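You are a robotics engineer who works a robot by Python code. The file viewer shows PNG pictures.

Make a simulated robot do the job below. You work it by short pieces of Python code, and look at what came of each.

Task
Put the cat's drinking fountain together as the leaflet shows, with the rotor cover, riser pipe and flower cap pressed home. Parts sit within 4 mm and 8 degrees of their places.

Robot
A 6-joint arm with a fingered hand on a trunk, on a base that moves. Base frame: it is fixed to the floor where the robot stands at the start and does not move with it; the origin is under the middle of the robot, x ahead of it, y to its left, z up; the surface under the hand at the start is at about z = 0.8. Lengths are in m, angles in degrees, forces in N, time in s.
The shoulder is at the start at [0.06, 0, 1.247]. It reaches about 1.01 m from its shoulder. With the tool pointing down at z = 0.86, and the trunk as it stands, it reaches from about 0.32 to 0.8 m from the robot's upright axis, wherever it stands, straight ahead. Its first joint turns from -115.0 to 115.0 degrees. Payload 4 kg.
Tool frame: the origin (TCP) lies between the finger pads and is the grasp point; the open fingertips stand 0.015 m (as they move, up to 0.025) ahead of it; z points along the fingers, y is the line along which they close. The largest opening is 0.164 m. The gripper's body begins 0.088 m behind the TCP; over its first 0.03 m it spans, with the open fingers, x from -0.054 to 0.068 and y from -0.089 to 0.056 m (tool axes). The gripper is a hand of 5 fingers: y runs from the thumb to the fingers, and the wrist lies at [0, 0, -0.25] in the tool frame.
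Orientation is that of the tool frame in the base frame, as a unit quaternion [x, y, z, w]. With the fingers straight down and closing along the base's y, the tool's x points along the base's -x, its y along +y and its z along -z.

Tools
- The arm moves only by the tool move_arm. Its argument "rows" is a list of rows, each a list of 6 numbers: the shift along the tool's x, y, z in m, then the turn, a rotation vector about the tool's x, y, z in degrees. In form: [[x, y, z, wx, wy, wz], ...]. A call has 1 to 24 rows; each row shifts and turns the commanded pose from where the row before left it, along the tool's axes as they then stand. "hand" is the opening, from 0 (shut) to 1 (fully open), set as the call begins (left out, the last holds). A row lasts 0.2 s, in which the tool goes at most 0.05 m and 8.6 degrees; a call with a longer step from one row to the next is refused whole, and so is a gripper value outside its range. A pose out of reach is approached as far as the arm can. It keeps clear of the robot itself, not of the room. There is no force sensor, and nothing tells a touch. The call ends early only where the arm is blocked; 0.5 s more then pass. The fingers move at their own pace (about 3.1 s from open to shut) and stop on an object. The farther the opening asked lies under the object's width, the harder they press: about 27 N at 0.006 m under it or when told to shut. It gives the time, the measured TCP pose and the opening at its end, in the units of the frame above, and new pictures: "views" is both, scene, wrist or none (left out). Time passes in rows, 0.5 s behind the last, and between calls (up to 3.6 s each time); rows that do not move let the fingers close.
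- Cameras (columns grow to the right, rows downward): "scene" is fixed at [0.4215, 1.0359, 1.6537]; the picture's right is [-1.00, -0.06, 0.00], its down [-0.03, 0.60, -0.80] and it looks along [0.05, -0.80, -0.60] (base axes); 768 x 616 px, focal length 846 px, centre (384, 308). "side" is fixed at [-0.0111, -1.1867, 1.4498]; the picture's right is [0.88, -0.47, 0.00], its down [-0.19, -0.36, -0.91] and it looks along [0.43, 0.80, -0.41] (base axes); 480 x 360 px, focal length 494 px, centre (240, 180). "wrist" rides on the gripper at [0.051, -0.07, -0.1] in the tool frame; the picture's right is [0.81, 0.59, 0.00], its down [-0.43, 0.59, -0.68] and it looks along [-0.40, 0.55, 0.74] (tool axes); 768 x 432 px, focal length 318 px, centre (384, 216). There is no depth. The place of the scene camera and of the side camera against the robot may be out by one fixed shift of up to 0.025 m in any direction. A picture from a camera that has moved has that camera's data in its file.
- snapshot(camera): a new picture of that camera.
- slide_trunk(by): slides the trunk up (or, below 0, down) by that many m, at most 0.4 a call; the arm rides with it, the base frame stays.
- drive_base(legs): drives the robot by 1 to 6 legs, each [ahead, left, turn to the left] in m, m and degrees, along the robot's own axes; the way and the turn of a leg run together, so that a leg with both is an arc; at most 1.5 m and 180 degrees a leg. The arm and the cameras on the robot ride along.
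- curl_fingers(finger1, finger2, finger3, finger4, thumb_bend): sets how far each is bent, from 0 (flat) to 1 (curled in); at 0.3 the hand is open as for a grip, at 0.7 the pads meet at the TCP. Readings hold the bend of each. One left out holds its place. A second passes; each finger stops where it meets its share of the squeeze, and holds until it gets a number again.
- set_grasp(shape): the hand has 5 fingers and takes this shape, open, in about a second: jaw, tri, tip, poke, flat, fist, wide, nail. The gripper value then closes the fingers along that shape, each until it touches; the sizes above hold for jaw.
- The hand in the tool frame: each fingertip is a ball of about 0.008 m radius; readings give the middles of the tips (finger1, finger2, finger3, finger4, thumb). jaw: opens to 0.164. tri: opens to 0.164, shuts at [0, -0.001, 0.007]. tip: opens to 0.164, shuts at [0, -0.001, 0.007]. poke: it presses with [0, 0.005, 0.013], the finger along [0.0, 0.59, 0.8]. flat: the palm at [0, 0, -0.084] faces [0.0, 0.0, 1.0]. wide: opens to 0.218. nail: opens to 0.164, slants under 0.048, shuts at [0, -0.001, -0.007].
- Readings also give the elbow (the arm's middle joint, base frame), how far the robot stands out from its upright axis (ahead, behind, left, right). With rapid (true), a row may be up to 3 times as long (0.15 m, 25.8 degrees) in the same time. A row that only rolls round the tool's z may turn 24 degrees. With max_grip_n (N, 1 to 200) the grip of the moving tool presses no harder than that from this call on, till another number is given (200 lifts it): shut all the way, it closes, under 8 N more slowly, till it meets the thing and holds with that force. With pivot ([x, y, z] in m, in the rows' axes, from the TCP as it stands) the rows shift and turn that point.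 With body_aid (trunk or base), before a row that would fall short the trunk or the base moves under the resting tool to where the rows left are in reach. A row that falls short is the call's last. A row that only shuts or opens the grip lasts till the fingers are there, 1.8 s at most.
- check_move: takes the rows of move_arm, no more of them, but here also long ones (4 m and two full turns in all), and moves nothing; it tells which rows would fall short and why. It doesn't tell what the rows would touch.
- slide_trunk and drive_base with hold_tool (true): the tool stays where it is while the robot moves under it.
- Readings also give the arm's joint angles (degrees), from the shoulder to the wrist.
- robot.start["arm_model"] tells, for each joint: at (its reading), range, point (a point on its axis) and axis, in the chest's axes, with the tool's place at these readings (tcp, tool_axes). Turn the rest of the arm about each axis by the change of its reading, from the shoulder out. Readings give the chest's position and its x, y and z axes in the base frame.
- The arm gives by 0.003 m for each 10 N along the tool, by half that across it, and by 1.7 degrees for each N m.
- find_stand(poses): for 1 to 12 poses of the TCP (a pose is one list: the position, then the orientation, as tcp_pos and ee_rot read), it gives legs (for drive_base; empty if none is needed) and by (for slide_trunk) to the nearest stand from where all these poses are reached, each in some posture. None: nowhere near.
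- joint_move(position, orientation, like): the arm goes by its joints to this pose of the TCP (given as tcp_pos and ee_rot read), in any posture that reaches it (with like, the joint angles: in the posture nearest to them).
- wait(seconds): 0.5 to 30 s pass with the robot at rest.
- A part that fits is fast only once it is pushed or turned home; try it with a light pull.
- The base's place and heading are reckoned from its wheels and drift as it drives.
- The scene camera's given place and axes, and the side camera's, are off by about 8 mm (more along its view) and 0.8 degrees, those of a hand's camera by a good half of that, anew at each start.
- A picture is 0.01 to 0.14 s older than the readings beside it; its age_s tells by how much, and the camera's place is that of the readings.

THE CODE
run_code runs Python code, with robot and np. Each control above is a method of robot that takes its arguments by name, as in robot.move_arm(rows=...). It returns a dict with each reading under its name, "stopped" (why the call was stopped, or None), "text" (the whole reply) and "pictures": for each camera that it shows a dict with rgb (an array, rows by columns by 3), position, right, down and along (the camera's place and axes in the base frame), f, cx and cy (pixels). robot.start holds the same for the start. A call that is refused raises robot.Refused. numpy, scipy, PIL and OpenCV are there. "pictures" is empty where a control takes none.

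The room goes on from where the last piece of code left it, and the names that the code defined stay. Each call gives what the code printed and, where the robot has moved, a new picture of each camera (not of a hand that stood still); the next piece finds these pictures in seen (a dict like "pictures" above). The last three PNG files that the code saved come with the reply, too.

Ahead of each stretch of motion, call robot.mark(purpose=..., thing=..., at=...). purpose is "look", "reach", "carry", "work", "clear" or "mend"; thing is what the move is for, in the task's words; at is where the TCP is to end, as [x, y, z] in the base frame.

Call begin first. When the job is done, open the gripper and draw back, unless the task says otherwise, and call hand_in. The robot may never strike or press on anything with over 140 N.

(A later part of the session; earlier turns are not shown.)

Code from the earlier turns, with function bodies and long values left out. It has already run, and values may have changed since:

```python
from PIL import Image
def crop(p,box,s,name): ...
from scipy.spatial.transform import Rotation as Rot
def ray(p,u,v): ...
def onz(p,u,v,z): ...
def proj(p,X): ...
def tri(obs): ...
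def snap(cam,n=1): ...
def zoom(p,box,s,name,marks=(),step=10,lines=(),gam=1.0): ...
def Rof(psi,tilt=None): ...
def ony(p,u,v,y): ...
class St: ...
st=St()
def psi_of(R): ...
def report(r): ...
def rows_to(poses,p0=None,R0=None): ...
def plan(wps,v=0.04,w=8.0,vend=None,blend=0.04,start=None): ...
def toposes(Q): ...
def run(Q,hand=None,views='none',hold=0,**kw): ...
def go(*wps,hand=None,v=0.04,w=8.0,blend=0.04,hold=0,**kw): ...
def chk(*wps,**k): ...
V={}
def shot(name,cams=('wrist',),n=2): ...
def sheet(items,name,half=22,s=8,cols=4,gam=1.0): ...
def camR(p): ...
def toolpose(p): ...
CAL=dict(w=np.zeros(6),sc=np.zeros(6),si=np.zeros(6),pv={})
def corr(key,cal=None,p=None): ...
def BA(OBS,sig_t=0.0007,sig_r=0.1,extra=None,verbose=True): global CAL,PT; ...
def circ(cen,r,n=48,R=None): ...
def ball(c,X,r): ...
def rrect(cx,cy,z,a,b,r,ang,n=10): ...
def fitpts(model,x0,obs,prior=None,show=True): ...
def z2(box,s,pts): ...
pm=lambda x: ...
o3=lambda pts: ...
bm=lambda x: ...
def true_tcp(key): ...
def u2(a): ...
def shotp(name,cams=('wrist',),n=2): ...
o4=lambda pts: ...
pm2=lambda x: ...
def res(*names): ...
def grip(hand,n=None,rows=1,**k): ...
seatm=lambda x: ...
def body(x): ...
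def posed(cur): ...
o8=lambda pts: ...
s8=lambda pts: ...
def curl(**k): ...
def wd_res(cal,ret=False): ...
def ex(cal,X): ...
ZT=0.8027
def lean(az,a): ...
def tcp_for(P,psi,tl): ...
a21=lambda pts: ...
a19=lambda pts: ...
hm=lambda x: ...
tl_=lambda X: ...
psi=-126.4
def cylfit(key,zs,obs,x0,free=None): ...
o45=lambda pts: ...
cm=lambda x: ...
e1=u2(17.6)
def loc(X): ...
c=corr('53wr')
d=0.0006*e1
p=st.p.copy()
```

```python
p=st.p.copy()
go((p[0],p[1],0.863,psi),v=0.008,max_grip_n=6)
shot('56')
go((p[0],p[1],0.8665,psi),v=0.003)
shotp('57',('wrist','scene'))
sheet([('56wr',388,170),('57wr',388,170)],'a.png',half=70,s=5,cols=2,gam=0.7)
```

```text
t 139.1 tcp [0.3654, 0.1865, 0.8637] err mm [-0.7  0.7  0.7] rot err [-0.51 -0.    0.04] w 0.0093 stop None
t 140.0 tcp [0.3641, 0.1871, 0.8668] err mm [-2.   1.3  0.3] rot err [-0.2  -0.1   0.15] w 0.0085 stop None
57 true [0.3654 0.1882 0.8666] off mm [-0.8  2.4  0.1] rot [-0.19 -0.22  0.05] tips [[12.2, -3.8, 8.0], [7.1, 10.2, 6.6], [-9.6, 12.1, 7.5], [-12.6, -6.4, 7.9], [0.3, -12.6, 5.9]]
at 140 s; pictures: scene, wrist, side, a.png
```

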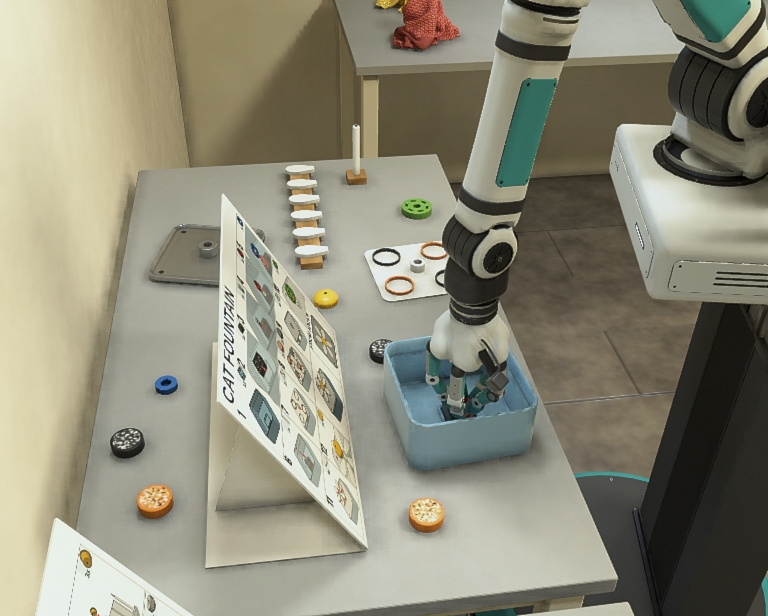

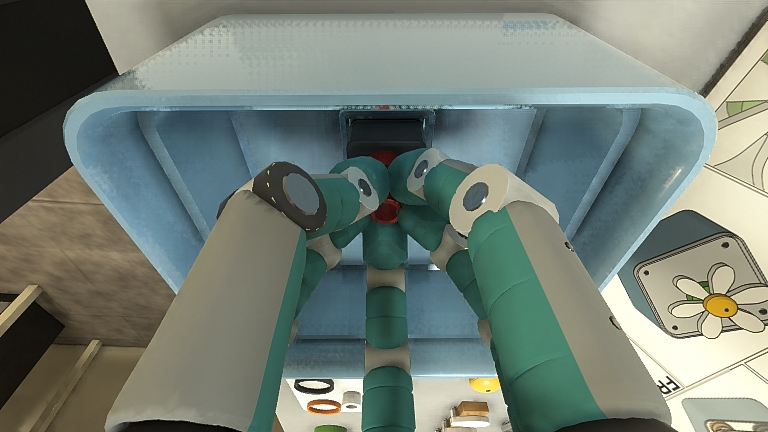

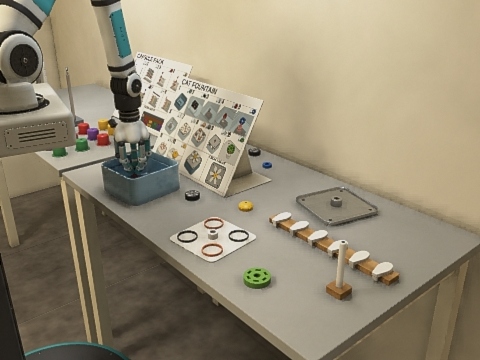

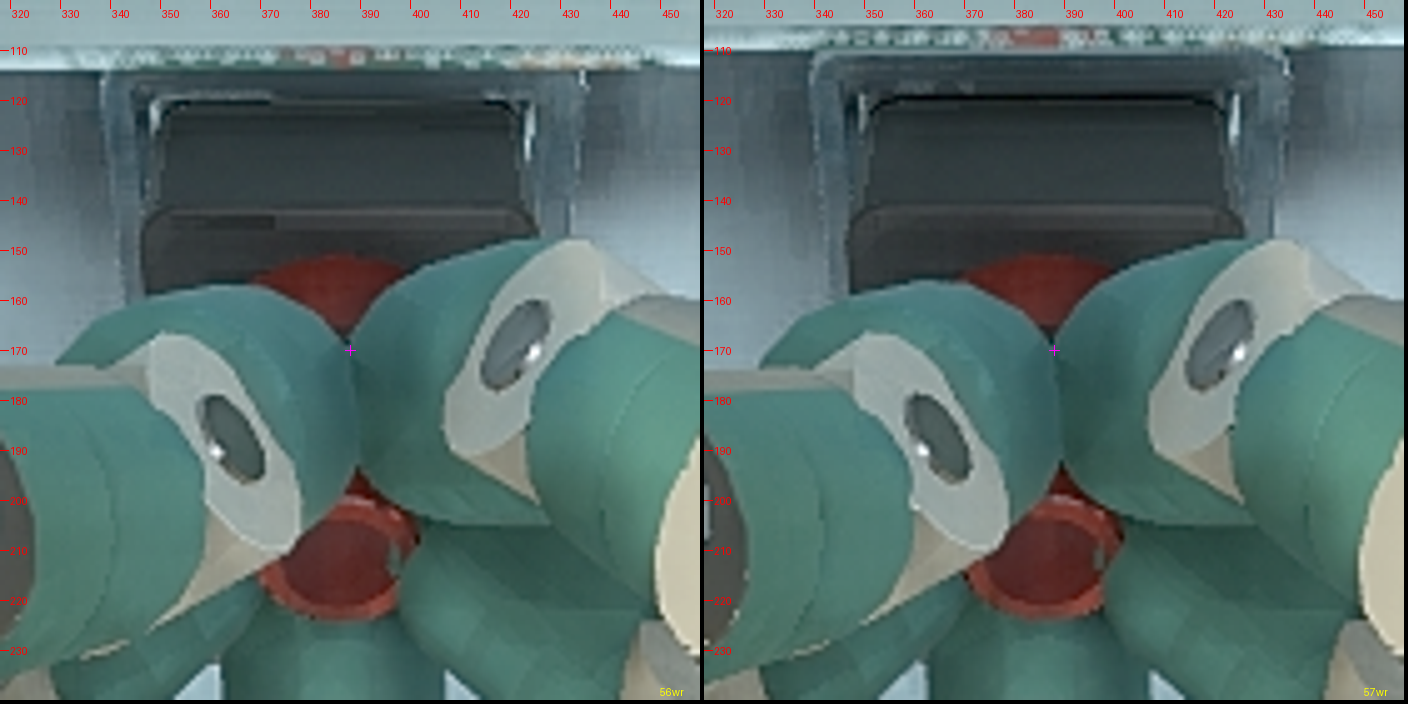

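```python
L1=np.hypot(0.163,0.3153);L2=np.hypot(0.3114,0.2607)
LA=np.array([0.709,0.016,1.07]);LB=np.array([0.62,0.425,1.07])
def segd(a,b,c,d):
    t=np.linspace(0,1,60)[:,None];P=a+(b-a)*t;Q=c+(d-c)*t
    return np.sqrt(((P[:,None]-Q[None])**2).sum(2)).min()
def arm(base,h,T,zt=np.array([0,0,-1.])):
    S=np.r_[np.array(base[:2])+0.059*u2(base[2]),h];W=np.array(T)-0.25*zt
    r=np.linalg.norm((W-S)[:2]);e=np.r_[(W-S)[:2]/r,0];dz=W[2]-S[2];D=np.hypot(r,dz)
    if D>L1+L2:return dict(D=D,cl=np.nan,slope=np.nan,az=np.degrees(np.arctan2(e[1],e[0])))
    b=np.arccos((L2**2+D*D-L1**2)/(2*L2*D));sl=np.arctan2(-dz,r)+b
    E=W+L2*(-e*np.cos(sl)+np.array([0,0,1])*np.sin(sl))
    s2=sl+np.radians(5.5);F=W+0.4*(-e*np.cos(s2)+np.array([0,0,1])*np.sin(s2))
    return dict(D=D,cl=segd(W,F,LA,LB),slope=np.degrees(s2),E=E,az=np.degrees(np.arctan2(e[1],e[0])))
TG=dict(blue=(0.7957,0.1293,0.817),blk2=(0.8147,0.249,0.817),or2=(0.748,0.347,0.817),lid=(0.8135,-0.2157,0.83),pipe=(0.5768,-0.5276,0.91),pet6=(0.68,-0.56,0.83),hub=(0.4472,-0.411,0.817),tray=(0.4395,-0.2058,0.825),trayUp=(0.4395,-0.2058,0.9),blk1=(0.4835,0.0293,0.817),or1=(0.41,0.337,0.817),basinUp=(0.3734,0.16,1.0),puckN=(0.344,0.104,0.92))
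for base,h in [((0.15,-0.10,11),1.33),((0.12,-0.10,0),1.30),((0.14,-0.13,0),1.30),((0.14,-0.12,-10),1.30),((0.12,-0.06,0),1.30),((0.16,-0.12,-20),1.30)]:
    print(base,h)
    for k,T in TG.items():
        a=arm(base,h,T);Rm=Rot.from_euler('z',-base[2],degrees=True).as_matrix()[:2,:2];l=Rm@(np.array(T[:2])-base[:2])
        cc=np.hypot(max(l[0]-0.14,0),max(abs(l[1])-0.19,0))
        print('   ',k,'D %.3f cl %.3f slope %.0f chest %.3f'%(a['D'],a['cl'],a['slope'],cc))
```

```text
(0.15, -0.1, 11) 1.33
    blue D 0.680 cl 0.086 slope 53 chest 0.538
    blk2 D 0.743 cl 0.094 slope 38 chest 0.580
    or2 D 0.742 cl 0.069 slope 38 chest 0.549
    lid D 0.667 cl 0.242 slope 54 chest 0.492
    pipe D 0.598 cl 0.557 slope 57 chest 0.368
    pet6 D 0.712 cl 0.512 slope 45 chest 0.466
    hub D 0.480 cl 0.501 slope 85 chest 0.195
    tray D 0.364 cl 0.348 slope 105 chest 0.124
    trayUp D 0.316 cl 0.358 slope 98 chest 0.124
    blk1 D 0.399 cl 0.214 slope 99 chest 0.212
    or1 D 0.540 cl 0.224 slope 76 chest 0.274
    basinUp D 0.309 cl 0.348 slope 78 chest 0.131
    puckN D 0.285 cl 0.352 slope 98 chest 0.089
(0.12, -0.1, 0) 1.3
    blue D 0.698 cl 0.078 slope 47 chest 0.537
    blk2 D 0.762 cl nan slope nan chest 0.577
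    or2 D 0.760 cl 0.049 slope 26 chest 0.552
    lid D 0.681 cl 0.239 slope 49 chest 0.553
    pipe D 0.601 cl 0.556 slope 54 chest 0.396
    pet6 D 0.715 cl 0.512 slope 42 chest 0.499
    hub D 0.472 cl 0.500 slope 82 chest 0.223
    tray D 0.360 cl 0.348 slope 99 chest 0.179
    trayUp D 0.319 cl 0.358 slope 91 chest 0.179
    blk1 D 0.405 cl 0.217 slope 93 chest 0.223
    or1 D 0.546 cl 0.224 slope 71 chest 0.289
    basinUp D 0.328 cl 0.348 slope 71 chest 0.133
    puckN D 0.293 cl 0.352 slope 90 chest 0.085
(0.14, -0.13, 0) 1.3
    blue D 0.691 cl 0.080 slope 48 chest 0.520
    blk2 D 0.760 cl 0.069 slope 27 chest 0.567
    or2 D 0.764 cl nan slope nan chest 0.549
    lid D 0.658 cl 0.243 slope 53 chest 0.533
    pipe D 0.566 cl 0.561 slope 58 chest 0.362
    pet6 D 0.682 cl 0.529 slope 49 chest 0.466
    hub D 0.441 cl 0.501 slope 87 chest 0.190
    tray D 0.338 cl 0.347 slope 103 chest 0.159
    trayUp D 0.293 cl 0.358 slope 95 chest 0.159
    blk1 D 0.401 cl 0.217 slope 93 chest 0.203
    or1 D 0.563 cl 0.224 slope 69 chest 0.306
    basinUp D 0.342 cl 0.348 slope 70 chest 0.137
    puckN D 0.304 cl 0.352 slope 89 chest 0.078
(0.14, -0.12, -10) 1.3
    blue D 0.692 cl 0.080 slope 48 chest 0.492
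    blk2 D 0.760 cl 0.066 slope 25 chest 0.544
    or2 D 0.764 cl nan slope nan chest 0.533
    lid D 0.659 cl 0.243 slope 53 chest 0.540
    pipe D 0.566 cl 0.561 slope 58 chest 0.386
    pet6 D 0.682 cl 0.529 slope 49 chest 0.492
    hub D 0.442 cl 0.501 slope 87 chest 0.217
    tray D 0.339 cl 0.347 slope 103 chest 0.170
    trayUp D 0.294 cl 0.358 slope 94 chest 0.170
    blk1 D 0.401 cl 0.217 slope 93 chest 0.173
    or1 D 0.563 cl 0.224 slope 69 chest 0.310
    basinUp D 0.343 cl 0.348 slope 70 chest 0.133
    puckN D 0.305 cl 0.352 slope 89 chest 0.070
(0.12, -0.06, 0) 1.3
    blue D 0.686 cl 0.081 slope 49 chest 0.536
    blk2 D 0.744 cl 0.087 slope 35 chest 0.567
    or2 D 0.737 cl 0.067 slope 37 chest 0.534
    lid D 0.689 cl 0.234 slope 47 chest 0.553
    pipe D 0.630 cl 0.548 slope 50 chest 0.421
    pet6 D 0.741 cl 0.486 slope 35 chest 0.522
    hub D 0.499 cl 0.499 slope 78 chest 0.247
    tray D 0.374 cl 0.349 slope 96 chest 0.179
    trayUp D 0.334 cl 0.358 slope 88 chest 0.179
    blk1 D 0.394 cl 0.217 slope 94 chest 0.223
    or1 D 0.515 cl 0.224 slope 76 chest 0.256
    basinUp D 0.298 cl 0.348 slope 73 chest 0.117
    puckN D 0.266 cl 0.352 slope 94 chest 0.084
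(0.16, -0.12, -20) 1.3
    blue D 0.681 cl 0.083 slope 50 chest 0.455
    blk2 D 0.752 cl 0.082 slope 32 chest 0.516
    or2 D 0.758 cl 0.054 slope 28 chest 0.516
    lid D 0.642 cl 0.246 slope 56 chest 0.507
    pipe D 0.548 cl 0.562 slope 61 chest 0.394
    pet6 D 0.664 cl 0.535 slope 52 chest 0.501
    hub D 0.426 cl 0.501 slope 89 chest 0.229
    tray D 0.324 cl 0.345 slope 106 chest 0.152
    trayUp D 0.278 cl 0.358 slope 97 chest 0.152
    blk1 D 0.394 cl 0.217 slope 94 chest 0.128
    or1 D 0.566 cl 0.224 slope 68 chest 0.325
    basinUp D 0.343 cl 0.348 slope 70 chest 0.146
    puckN D 0.305 cl 0.352 slope 89 chest 0.083
at 140 s; pictures: none, as the robot has not moved
```

```python
zoom(V['sc'],(0,0,300,616),2,'a.png',step=20)
zoom(V['si'],(200,0,480,360),3,'b.png',step=20)
cs=corr('sc');ci=corr('si')
for uv in [(138,172),(110,360),(82,545)]: print(onz(cs,*uv,ZT))
```

```text
[ 1.0355 -0.522   0.8027]
[0.8988 0.0746 0.8027]
[0.8221 0.4117 0.8027]
at 140 s; pictures: a.png, b.png
```

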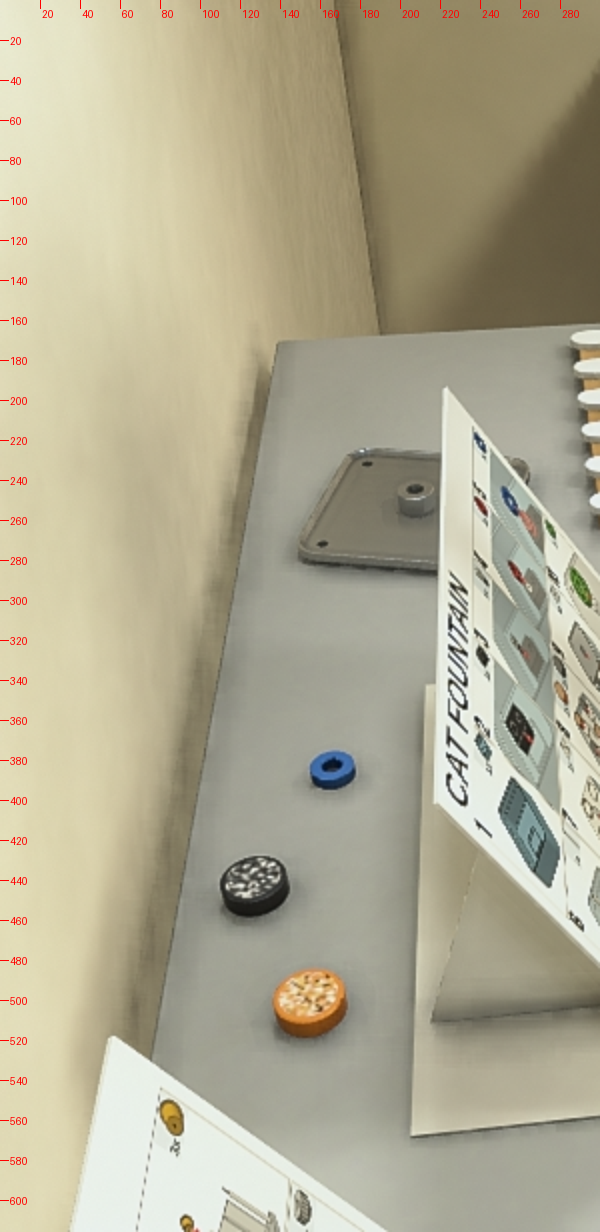

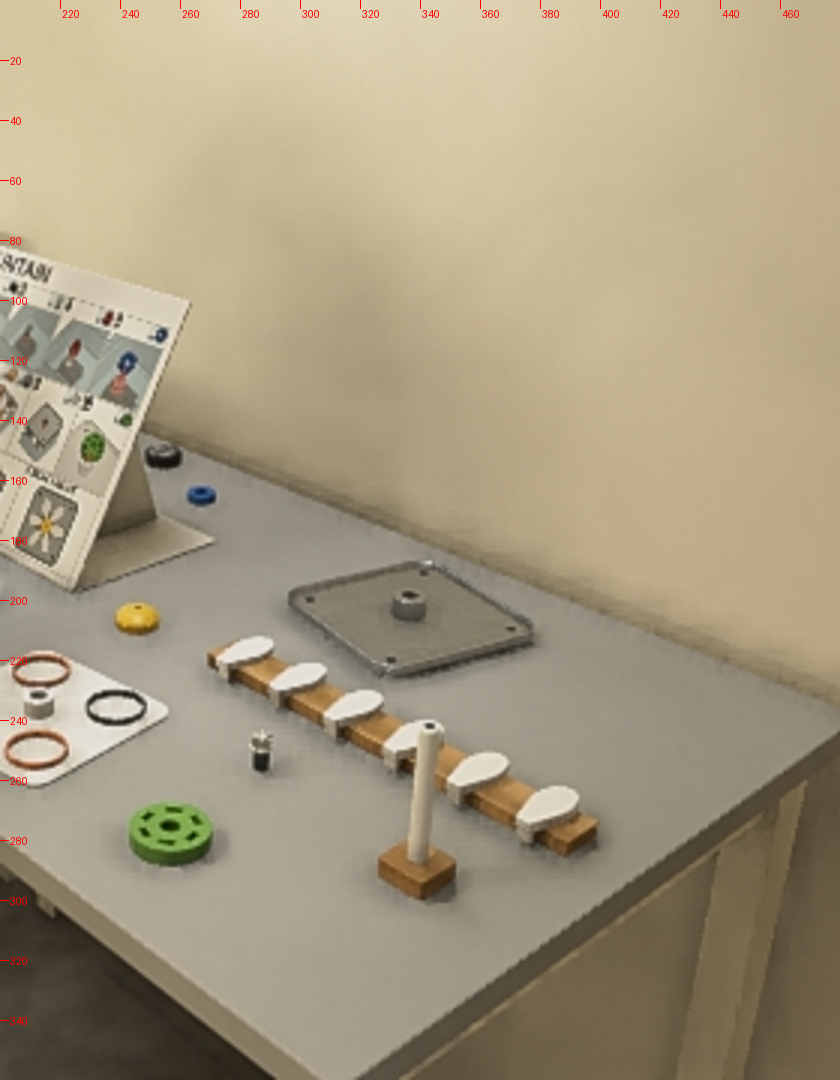

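```python
zoom(V['sc'],(440,140,640,210),5,'a.png',step=10,gam=0.6)
zoom(V['sc'],(150,0,210,180),5,'b.png',step=10)
for k in ['0wr','1wr','2wr','27wr','31wr']:
    c=corr(k);print(k,c['T'],np.round(c['along'],2))
ims=[Image.fromarray((255*(V[k]['rgb']/255.)**0.7).astype(np.uint8)) for k in ['0wr','1wr','2wr','3wr']]
o=Image.new('RGB',(1536,864))
for i,im in enumerate(ims):o.paste(im,((i%2)*768,(i//2)*432))
o.save('c.png')
```

```text
0wr [ 0.3938 -0.339   1.0509] [ 0.4   0.55 -0.73]
1wr [ 0.379  -0.0183  1.0511] [ 0.57  0.37 -0.73]
2wr [0.3693 0.1673 1.0494] [ 0.67  0.1  -0.74]
27wr [ 0.5391 -0.3715  0.8331] [ 0.11 -0.99 -0.02]
31wr [ 0.5359 -0.396   0.8188] [ 0.6  -0.29 -0.74]
at 140 s; pictures: a.png, b.png, c.png
```

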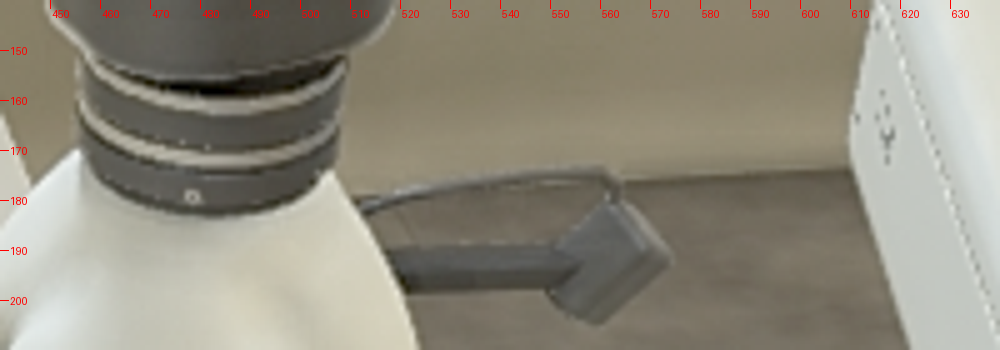

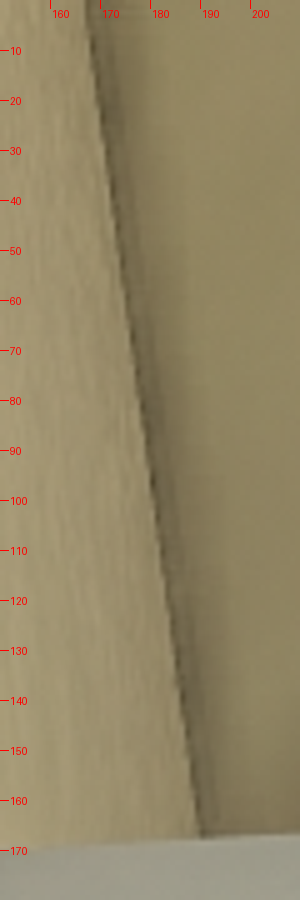

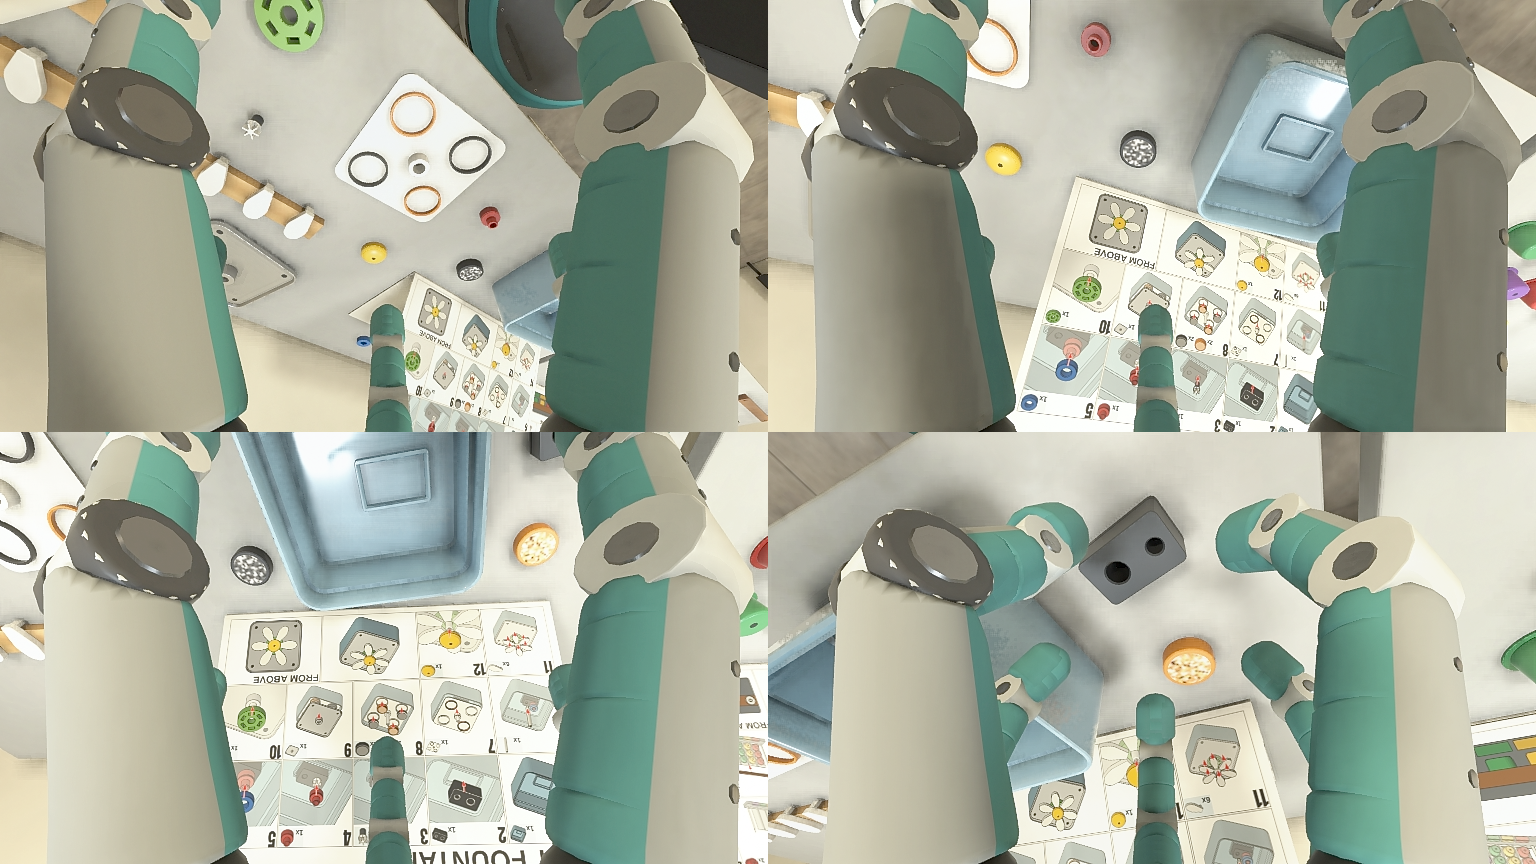

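```python
zoom(V['45sc'],(460,150,640,210),5,'a.png',step=10,gam=0.6)
F1=onz(cs,566,176.2,0);F2=onz(cs,608,173.7,0);print(F1,F2)
for ang in (12.0,12.5,13.0):
    n=u2(ang+90)
    out=[]
    for uv in [(167.2,2),(179,85),(190.2,166)]:
        o,d=ray(cs,*uv);t=((F1[:2]-o[:2])@n)/(d[:2]@n);X=o+t*d
        out.append((np.round(X,3),round((X[:2]-np.array([0.8988,0.0746]))@u2(ang),3)))
    print(ang,out)
print([np.round(onz(cs,*uv,ZT),4) for uv in [(138.5,171),(437,155.5),(617,579),(78,526)]])
```

```text
[-0.1363 -2.1184  0.    ] [-0.3127 -2.156   0.    ]
12.0 [(array([ 1.332, -1.806,  0.751]), np.float64(0.033)), (array([ 1.331, -1.806,  0.46 ]), np.float64(0.032)), (array([ 1.331, -1.806,  0.139]), np.float64(0.032))]
12.5 [(array([ 1.328, -1.794,  0.755]), np.float64(0.015)), (array([ 1.327, -1.794,  0.465]), np.float64(0.014)), (array([ 1.327, -1.794,  0.146]), np.float64(0.014))]
13.0 [(array([ 1.324, -1.781,  0.759]), np.float64(-0.003)), (array([ 1.323, -1.781,  0.47 ]), np.float64(-0.004)), (array([ 1.323, -1.781,  0.153]), np.float64(-0.004))]
[array([ 1.0358, -0.5264,  0.8027]), array([ 0.4117, -0.6547,  0.8027]), array([0.1852, 0.4121, 0.8027]), array([0.8368, 0.3844, 0.8027])]
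at 140 s; pictures: a.png
```

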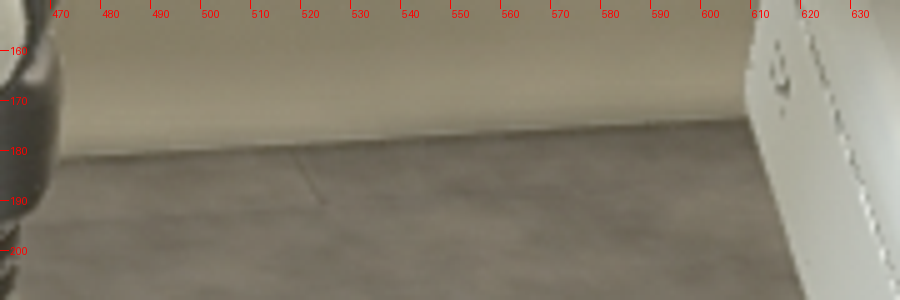

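```python
p=st.p.copy()
robot.mark(purpose='clear',thing='rotor cover',at=[p[0],p[1],1.02])
go((p[0],p[1],0.8632,psi),v=0.004)
grip(0.27,10)
go((p[0],p[1],0.93,psi),(p[0]+0.01,p[1],1.02,psi),v=0.04)
shot('58',('wrist','scene','side'))
sheet([('58sc',461,405),('45sc',461,405)],'a.png',half=30,s=10,cols=2,gam=0.7)
```

```text
t 141.1 tcp [0.3647, 0.1868, 0.8645] err mm [-1.4  1.   1.3] rot err [-0.05 -0.15  0.15] w 0.0084 stop None
t 142.0 tcp [0.3647, 0.1862, 0.862] err mm [-1.4  0.4 -1.2] rot err [-0.05 -0.15  0.15] w 0.0433 stop None
tips [[28.3, -8.6, 6.0], [17.6, 23.5, 7.3], [-18.3, 23.8, 6.3], [-28.2, -9.7, 7.0], [0.7, -29.9, 6.8]] [0.59, 0.59, 0.59, 0.59, 0.6]
t 143.7 tcp [0.3741, 0.1871, 1.0216] err mm [-2.   1.3  1.6] rot err [-0.05 -0.15  0.15] w 0.044 stop None
at 144 s; pictures: scene, wrist, side, a.png
```

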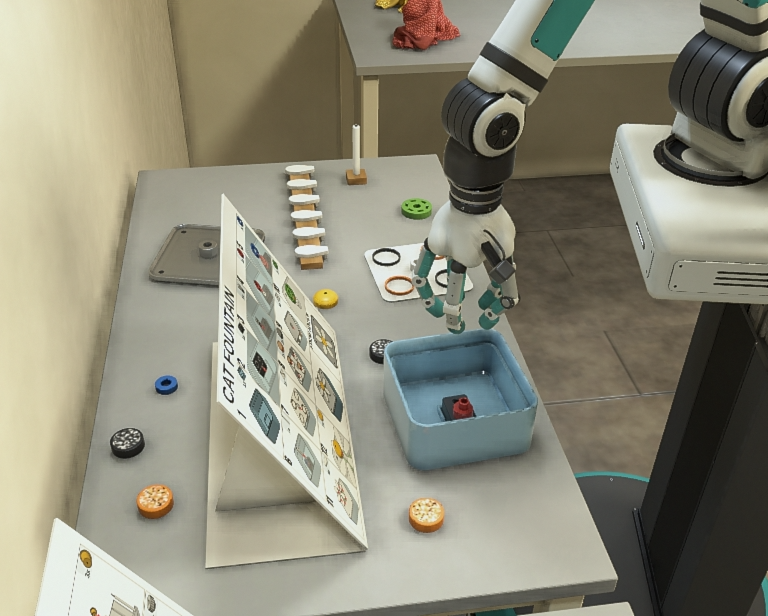

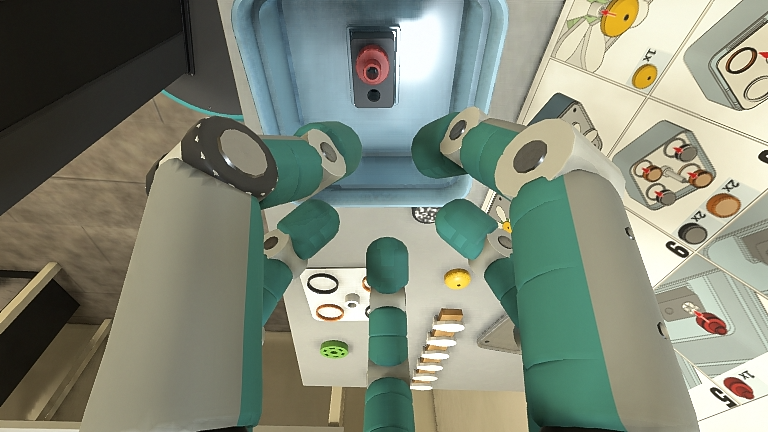

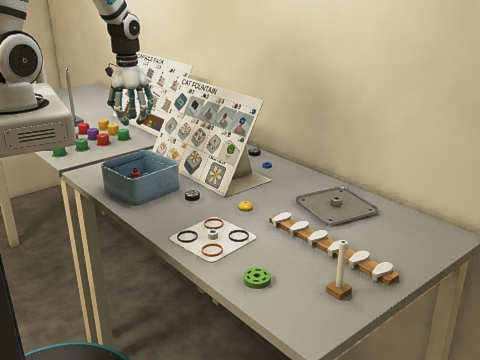

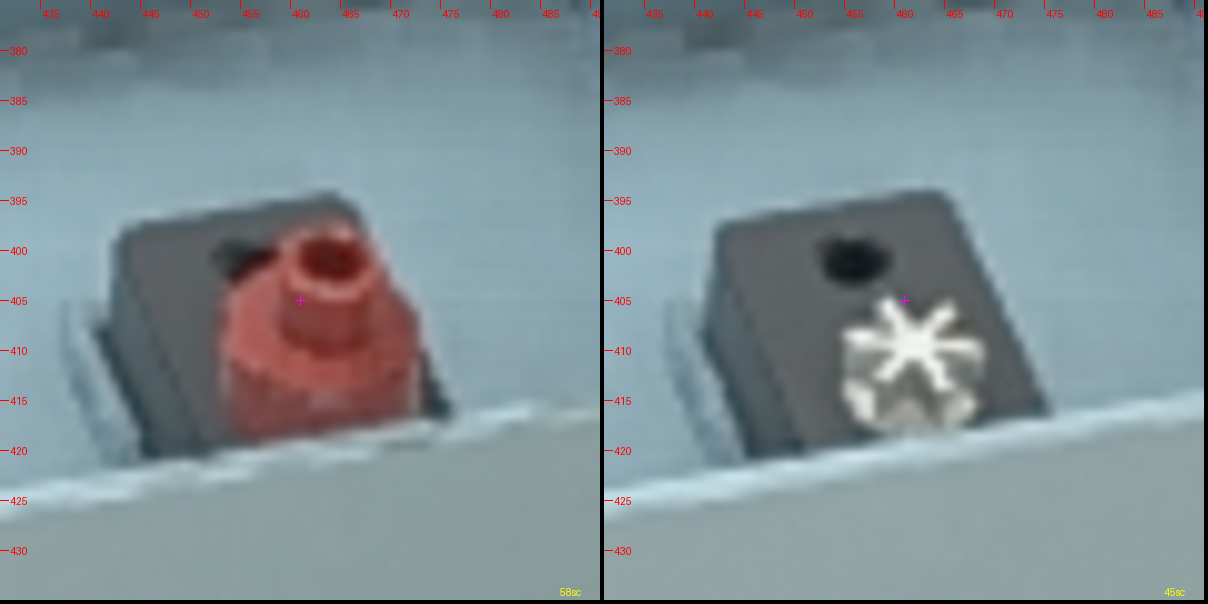

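```python
sheet([('58wr',374,70),('58si',135,173)],'a.png',half=45,s=7,cols=2,gam=0.7)
robot.mark(purpose='reach',thing='blue ring',at=[0.7957,0.1293,0.817])
r=robot.slide_trunk(by=0.10);print(r['text'])
r=robot.drive_base(legs=[[0.15,-0.10,15]]);print(r['text'])
st.last=r
```

```text
time: 145.4
tcp_pos: [0.3755, 0.1881, 1.1193]
ee_rot: [0.892, 0.452, 0.0, 0.002]
width: 0.044
shape: jaw
bend: [0.59, 0.59, 0.59, 0.59, 0.59]
fingertips: [[0.0283, -0.0086, 0.006], [0.0176, 0.0235, 0.0073], [-0.0183, 0.0238, 0.0063], [-0.0282, -0.0097, 0.007], [0.0007, -0.0299, 0.0068]]
joint angles: [-30.8, 11.3, 0.0, 134.9, -0.2, 33.8, 67.3]
elbow: [0.1533, 0.0544, 1.6857]
trunk travel left (down, up): [-0.875, 0.115]
robot x, y, heading: [-0.0024, 0.0006, -0.1]
stands out: [0.446, 0.308, 0.308, 0.308]
chest position: [0.0004, 0.0016, 1.3467]
chest axes: [[1.0, 0.0, -0.0008], [0.0, 1.0, -0.0016], [0.0008, 0.0016, 1.0]]
time: 147.4
tcp_pos: [0.4744, 0.1966, 1.1195]
ee_rot: [0.826, 0.564, 0.0, 0.001]
width: 0.044
shape: jaw
bend: [0.59, 0.59, 0.59, 0.59, 0.59]
fingertips: [[0.0283, -0.0086, 0.006], [0.0176, 0.0235, 0.0073], [-0.0183, 0.0238, 0.0063], [-0.0282, -0.0097, 0.007], [0.0007, -0.0299, 0.0068]]
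joint angles: [-30.7, 11.4, 0.0, 134.8, -0.2, 33.7, 67.3]
elbow: [0.2928, 0.0095, 1.6835]
trunk travel left (down, up): [-0.875, 0.115]
robot x, y, heading: [0.1584, -0.0811, 15.0]
stands out: [0.446, 0.322, 0.319, 0.309]
chest position: [0.1621, -0.0793, 1.3465]
chest axes: [[0.9663, 0.2573, -0.0011], [-0.2573, 0.9663, -0.0013], [0.0007, 0.0015, 1.0]]
at 147 s; pictures: scene, wrist, side, a.png
```

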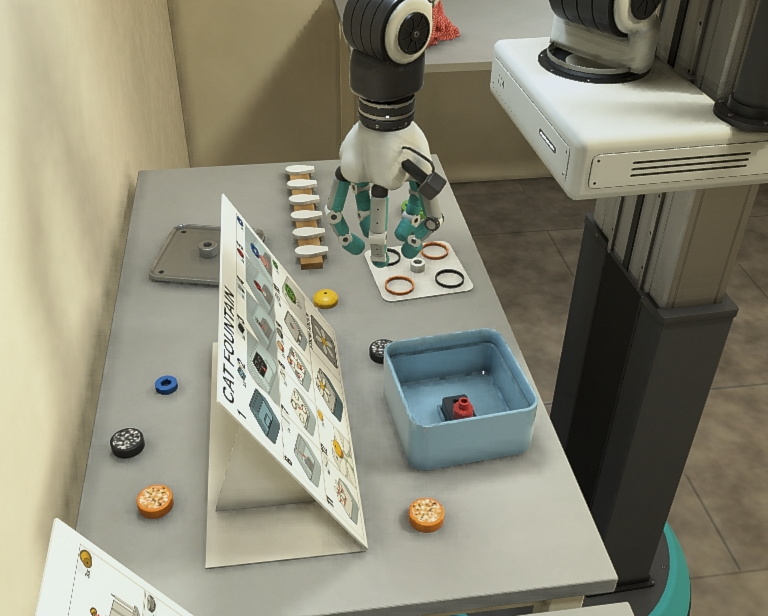

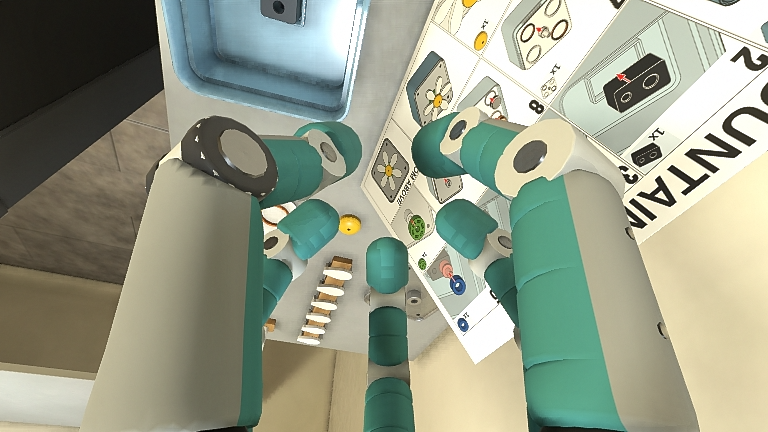

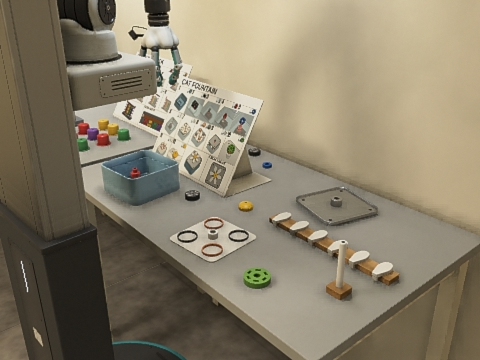

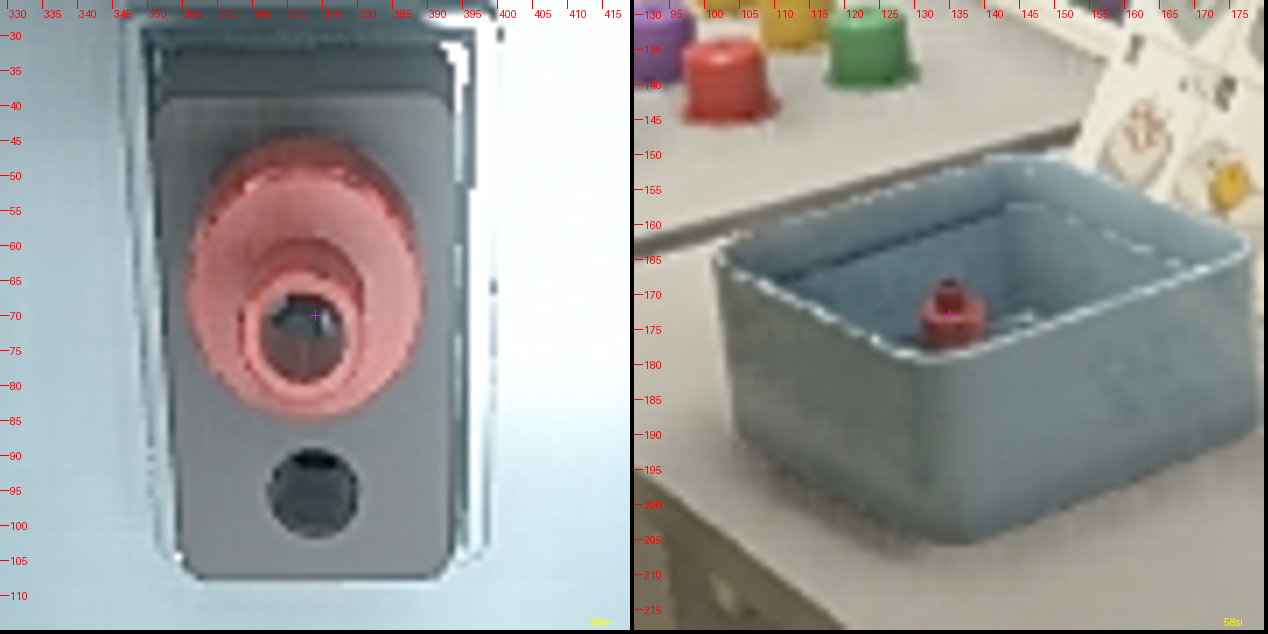

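```python
print(CAL.keys(),{k:v for k,v in CAL.items() if k!='pv'})
st.psi=-111.5;st.R=Rof(st.psi);st.p=np.array([0.4744,0.1966,1.1195])-np.array([-0.001,0.001,0.0])
shot('59',('wrist','scene'),n=3)
c=corr('59wr')
names=['psm4','yellow','lid','lBR','lTR','tray','blk1']
its=[('59wr',*proj(c,PT[n])) for n in names]
print([(n,np.round(i[1:],1),PT[n]) for n,i in zip(names,its)])
sheet([i for i in its if 0<i[1]<768 and 0<i[2]<432],'a.png',half=22,s=8,cols=3,gam=0.8)
```

```text
dict_keys(['w', 'sc', 'si', 'pv']) {'w': array([-0.0001, -0.0017,  0.0058, -0.0044, -0.0009,  0.0055]), 'sc': array([ 0.0072, -0.0065, -0.0072,  0.0036,  0.0132,  0.0072]), 'si': array([ 0.0126,  0.0074, -0.0139,  0.0023,  0.0018,  0.0044])}
[('psm4', array([281.2,   6.8]), array([0.3749, 0.1599, 0.8347])), ('yellow', array([348.6, 229.2]), array([ 0.5896, -0.1015,  0.8206])), ('lid', array([413.8, 301.2]), array([ 0.8135, -0.2157,  0.8306])), ('lBR', array([360.5, 185.9]), array([ 0.5644, -0.0154,  0.8074])), ('lTR', array([474.6, 364.7]), array([0.71  , 0.0153, 1.0682])), ('tray', array([246.4, 232.9]), array([ 0.4395, -0.2058,  0.8217])), ('blk1', array([325.8, 144.8]), array([0.4835, 0.0293, 0.8178]))]
at 147 s; pictures: a.png
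```

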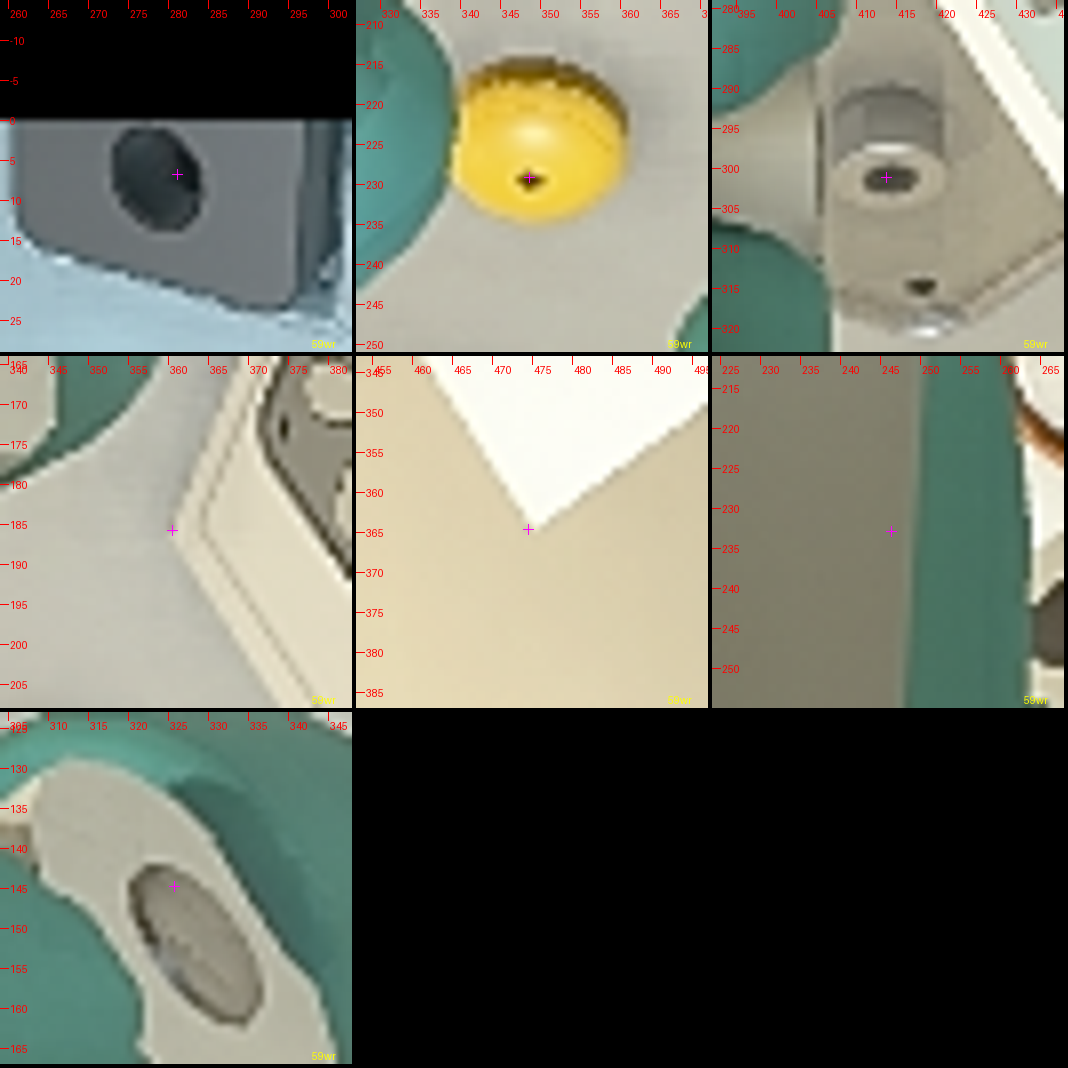

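```python
r=robot.slide_trunk(by=0.04);st.p=st.p+np.array([0,0,0.04]);report(r)
psi=-126.4
B=np.array([0.7957,0.1293])
wp=[(0.66,0.155,1.15,-122),(B[0]+0.003,B[1],1.14,psi),(B[0]+0.001,B[1]-0.001,0.862,psi)]
chk(*wp,blend=0.05)
```

```text
t 148.5 tcp [0.4735, 0.1963, 1.1601] err mm [-1.9  0.7  0.6] rot err [-0.19 -0.13  0.15] w 0.044 stop None
17 every row is in reach
fingertips at the last pose, as now bent (base frame): [[0.806, 0.157, 0.857], [0.827, 0.129, 0.856], [0.805, 0.1, 0.857], [0.771, 0.112, 0.856], [0.772, 0.147, 0.856]]
at 148 s; pictures: scene, wrist, side
```

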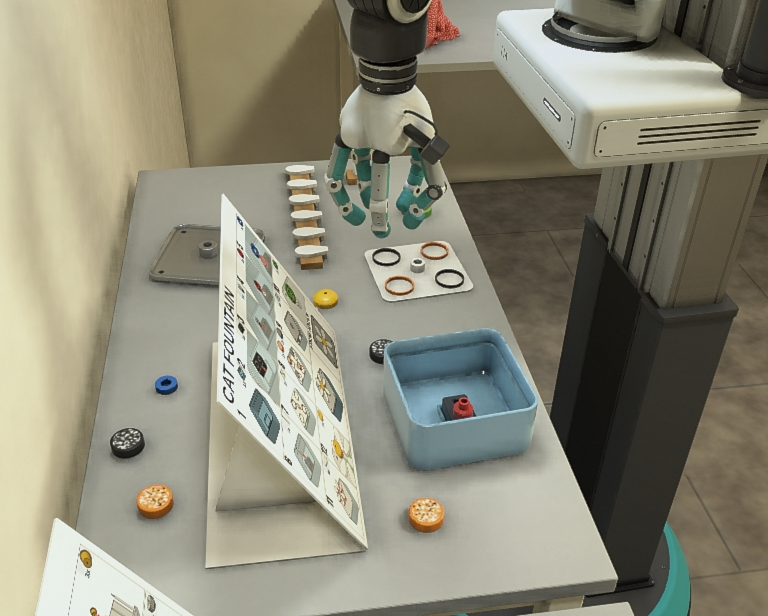

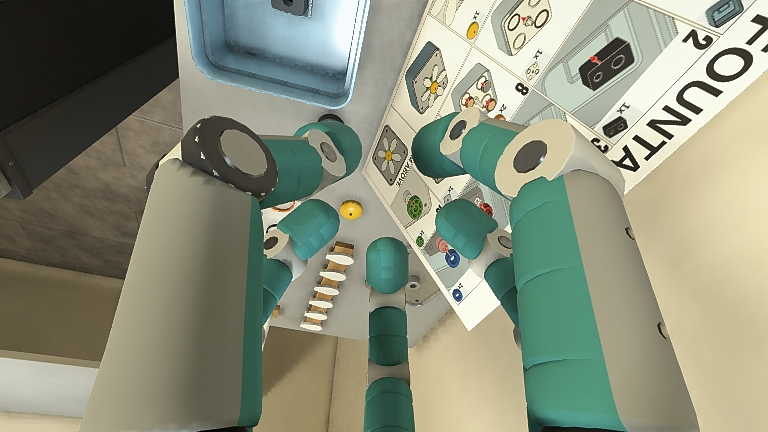

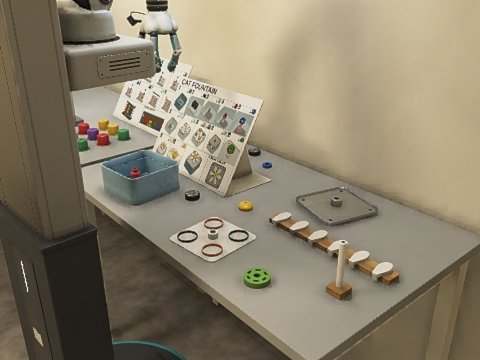

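```python
wp[-1]=(B[0]+0.001,B[1]-0.001,0.875,psi)
go(*wp,blend=0.05)
shotp('60',('wrist','scene'))
c=corr('60wr')
zoom(V['60wr'],(330,90,450,210),7,'a.png',marks=[tuple(proj(c,PT['blue']))],gam=0.8)
print(st.last['chest position'],st.last['elbow'])
```

```text
t 152.1 tcp [0.7965, 0.1289, 0.8749] err mm [-0.2  0.6 -0.1] rot err [ 0.   -0.26 -0.01] w 0.044 stop None
60 true [0.7962 0.1307 0.8756] off mm [-0.5  2.4  0.6] rot [-0.12 -0.24 -0.09] tips [[28.3, -8.6, 6.0], [17.6, 23.5, 7.3], [-18.3, 23.8, 6.3], [-28.2, -9.7, 7.0], [0.7, -29.9, 6.8]]
[0.1635, -0.0788, 1.3858] [0.548, 0.0456, 1.4444]
at 152 s; pictures: scene, wrist, side, a.png
```

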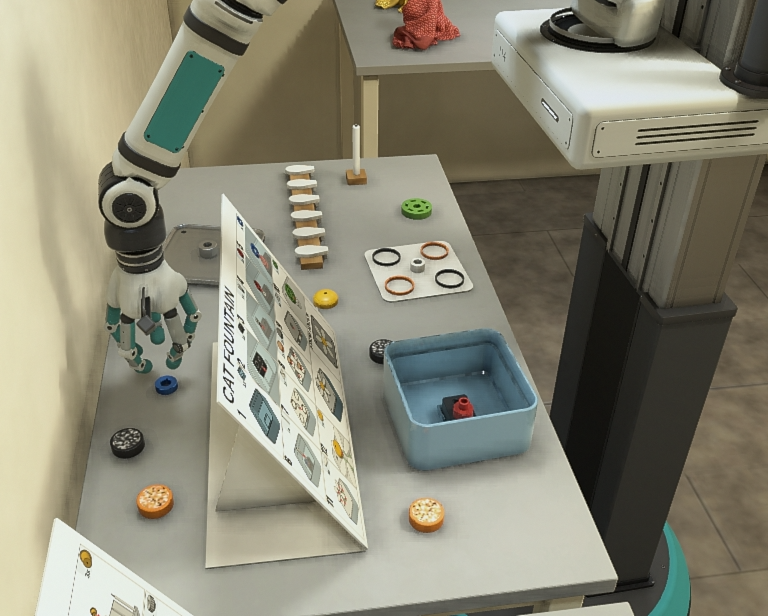

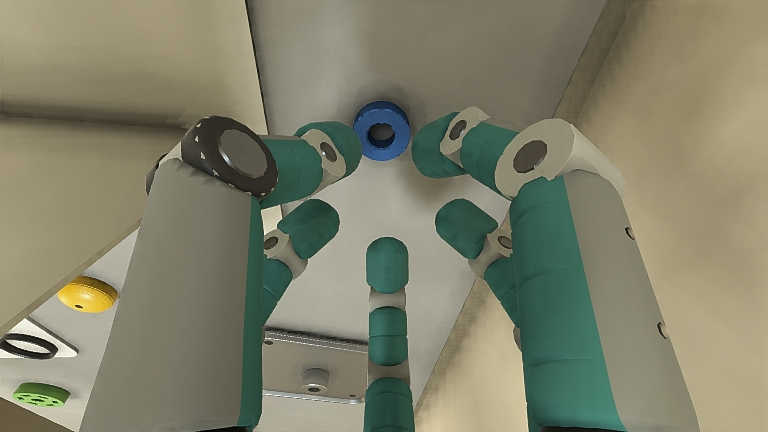

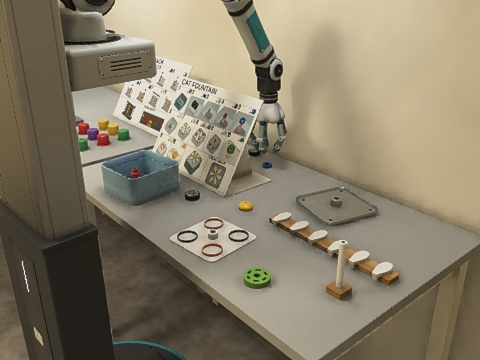

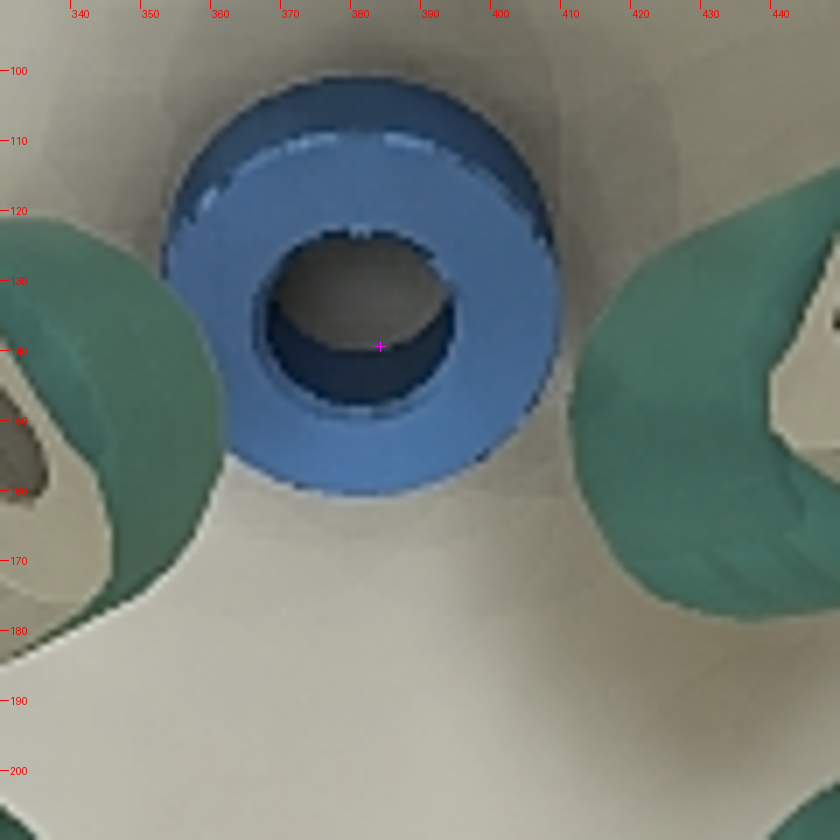

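```python
rm=lambda x:[circ([x[0],x[1],ZT],x[2]),circ([x[0],x[1],ZT+x[3]],x[2]),circ([x[0],x[1],ZT+x[3]],x[4]),circ([x[0],x[1],ZT],x[5])]
ob=[('60wr',0,[(381,100.7),(366,105),(396,104.5),(358,113),(404,112.5)]),
    ('60wr',1,[(381,108.7),(368,111.5),(395,112),(353,130),(410.3,132),(405,148),(395,157),(381,160.7),(367,157.5)]),
    ('60wr',2,[(381,122.4),(366,136),(396,136),(381,149.6)]),
    ('60wr',3,[(381,140),(371,136),(391,136.5)])]
xr=fitpts(rm,[0.7957,0.1293,0.015,0.009,0.008,0.0075],ob)
print(c['T'],xr[:2]-c['T'][:2])
print(tri([(c,381,136),(cs,166,382.5)]))
zoom(V['60wr'],(330,90,450,210),7,'a.png',lines=[proj(c,q) for q in rm(xr)],gam=0.8)
```

```text
fit [0.7936 0.1304 0.0157 0.0098 0.0083 0.008 ] rms 0.26 n 21
[0.7962 0.1307 0.8756] [-0.0026 -0.0003]
(array([0.7933, 0.1334, 0.8173]), [array([ 1.3, -0.3]), array([ 0.5, -0.2])])
at 152 s; pictures: a.png
```

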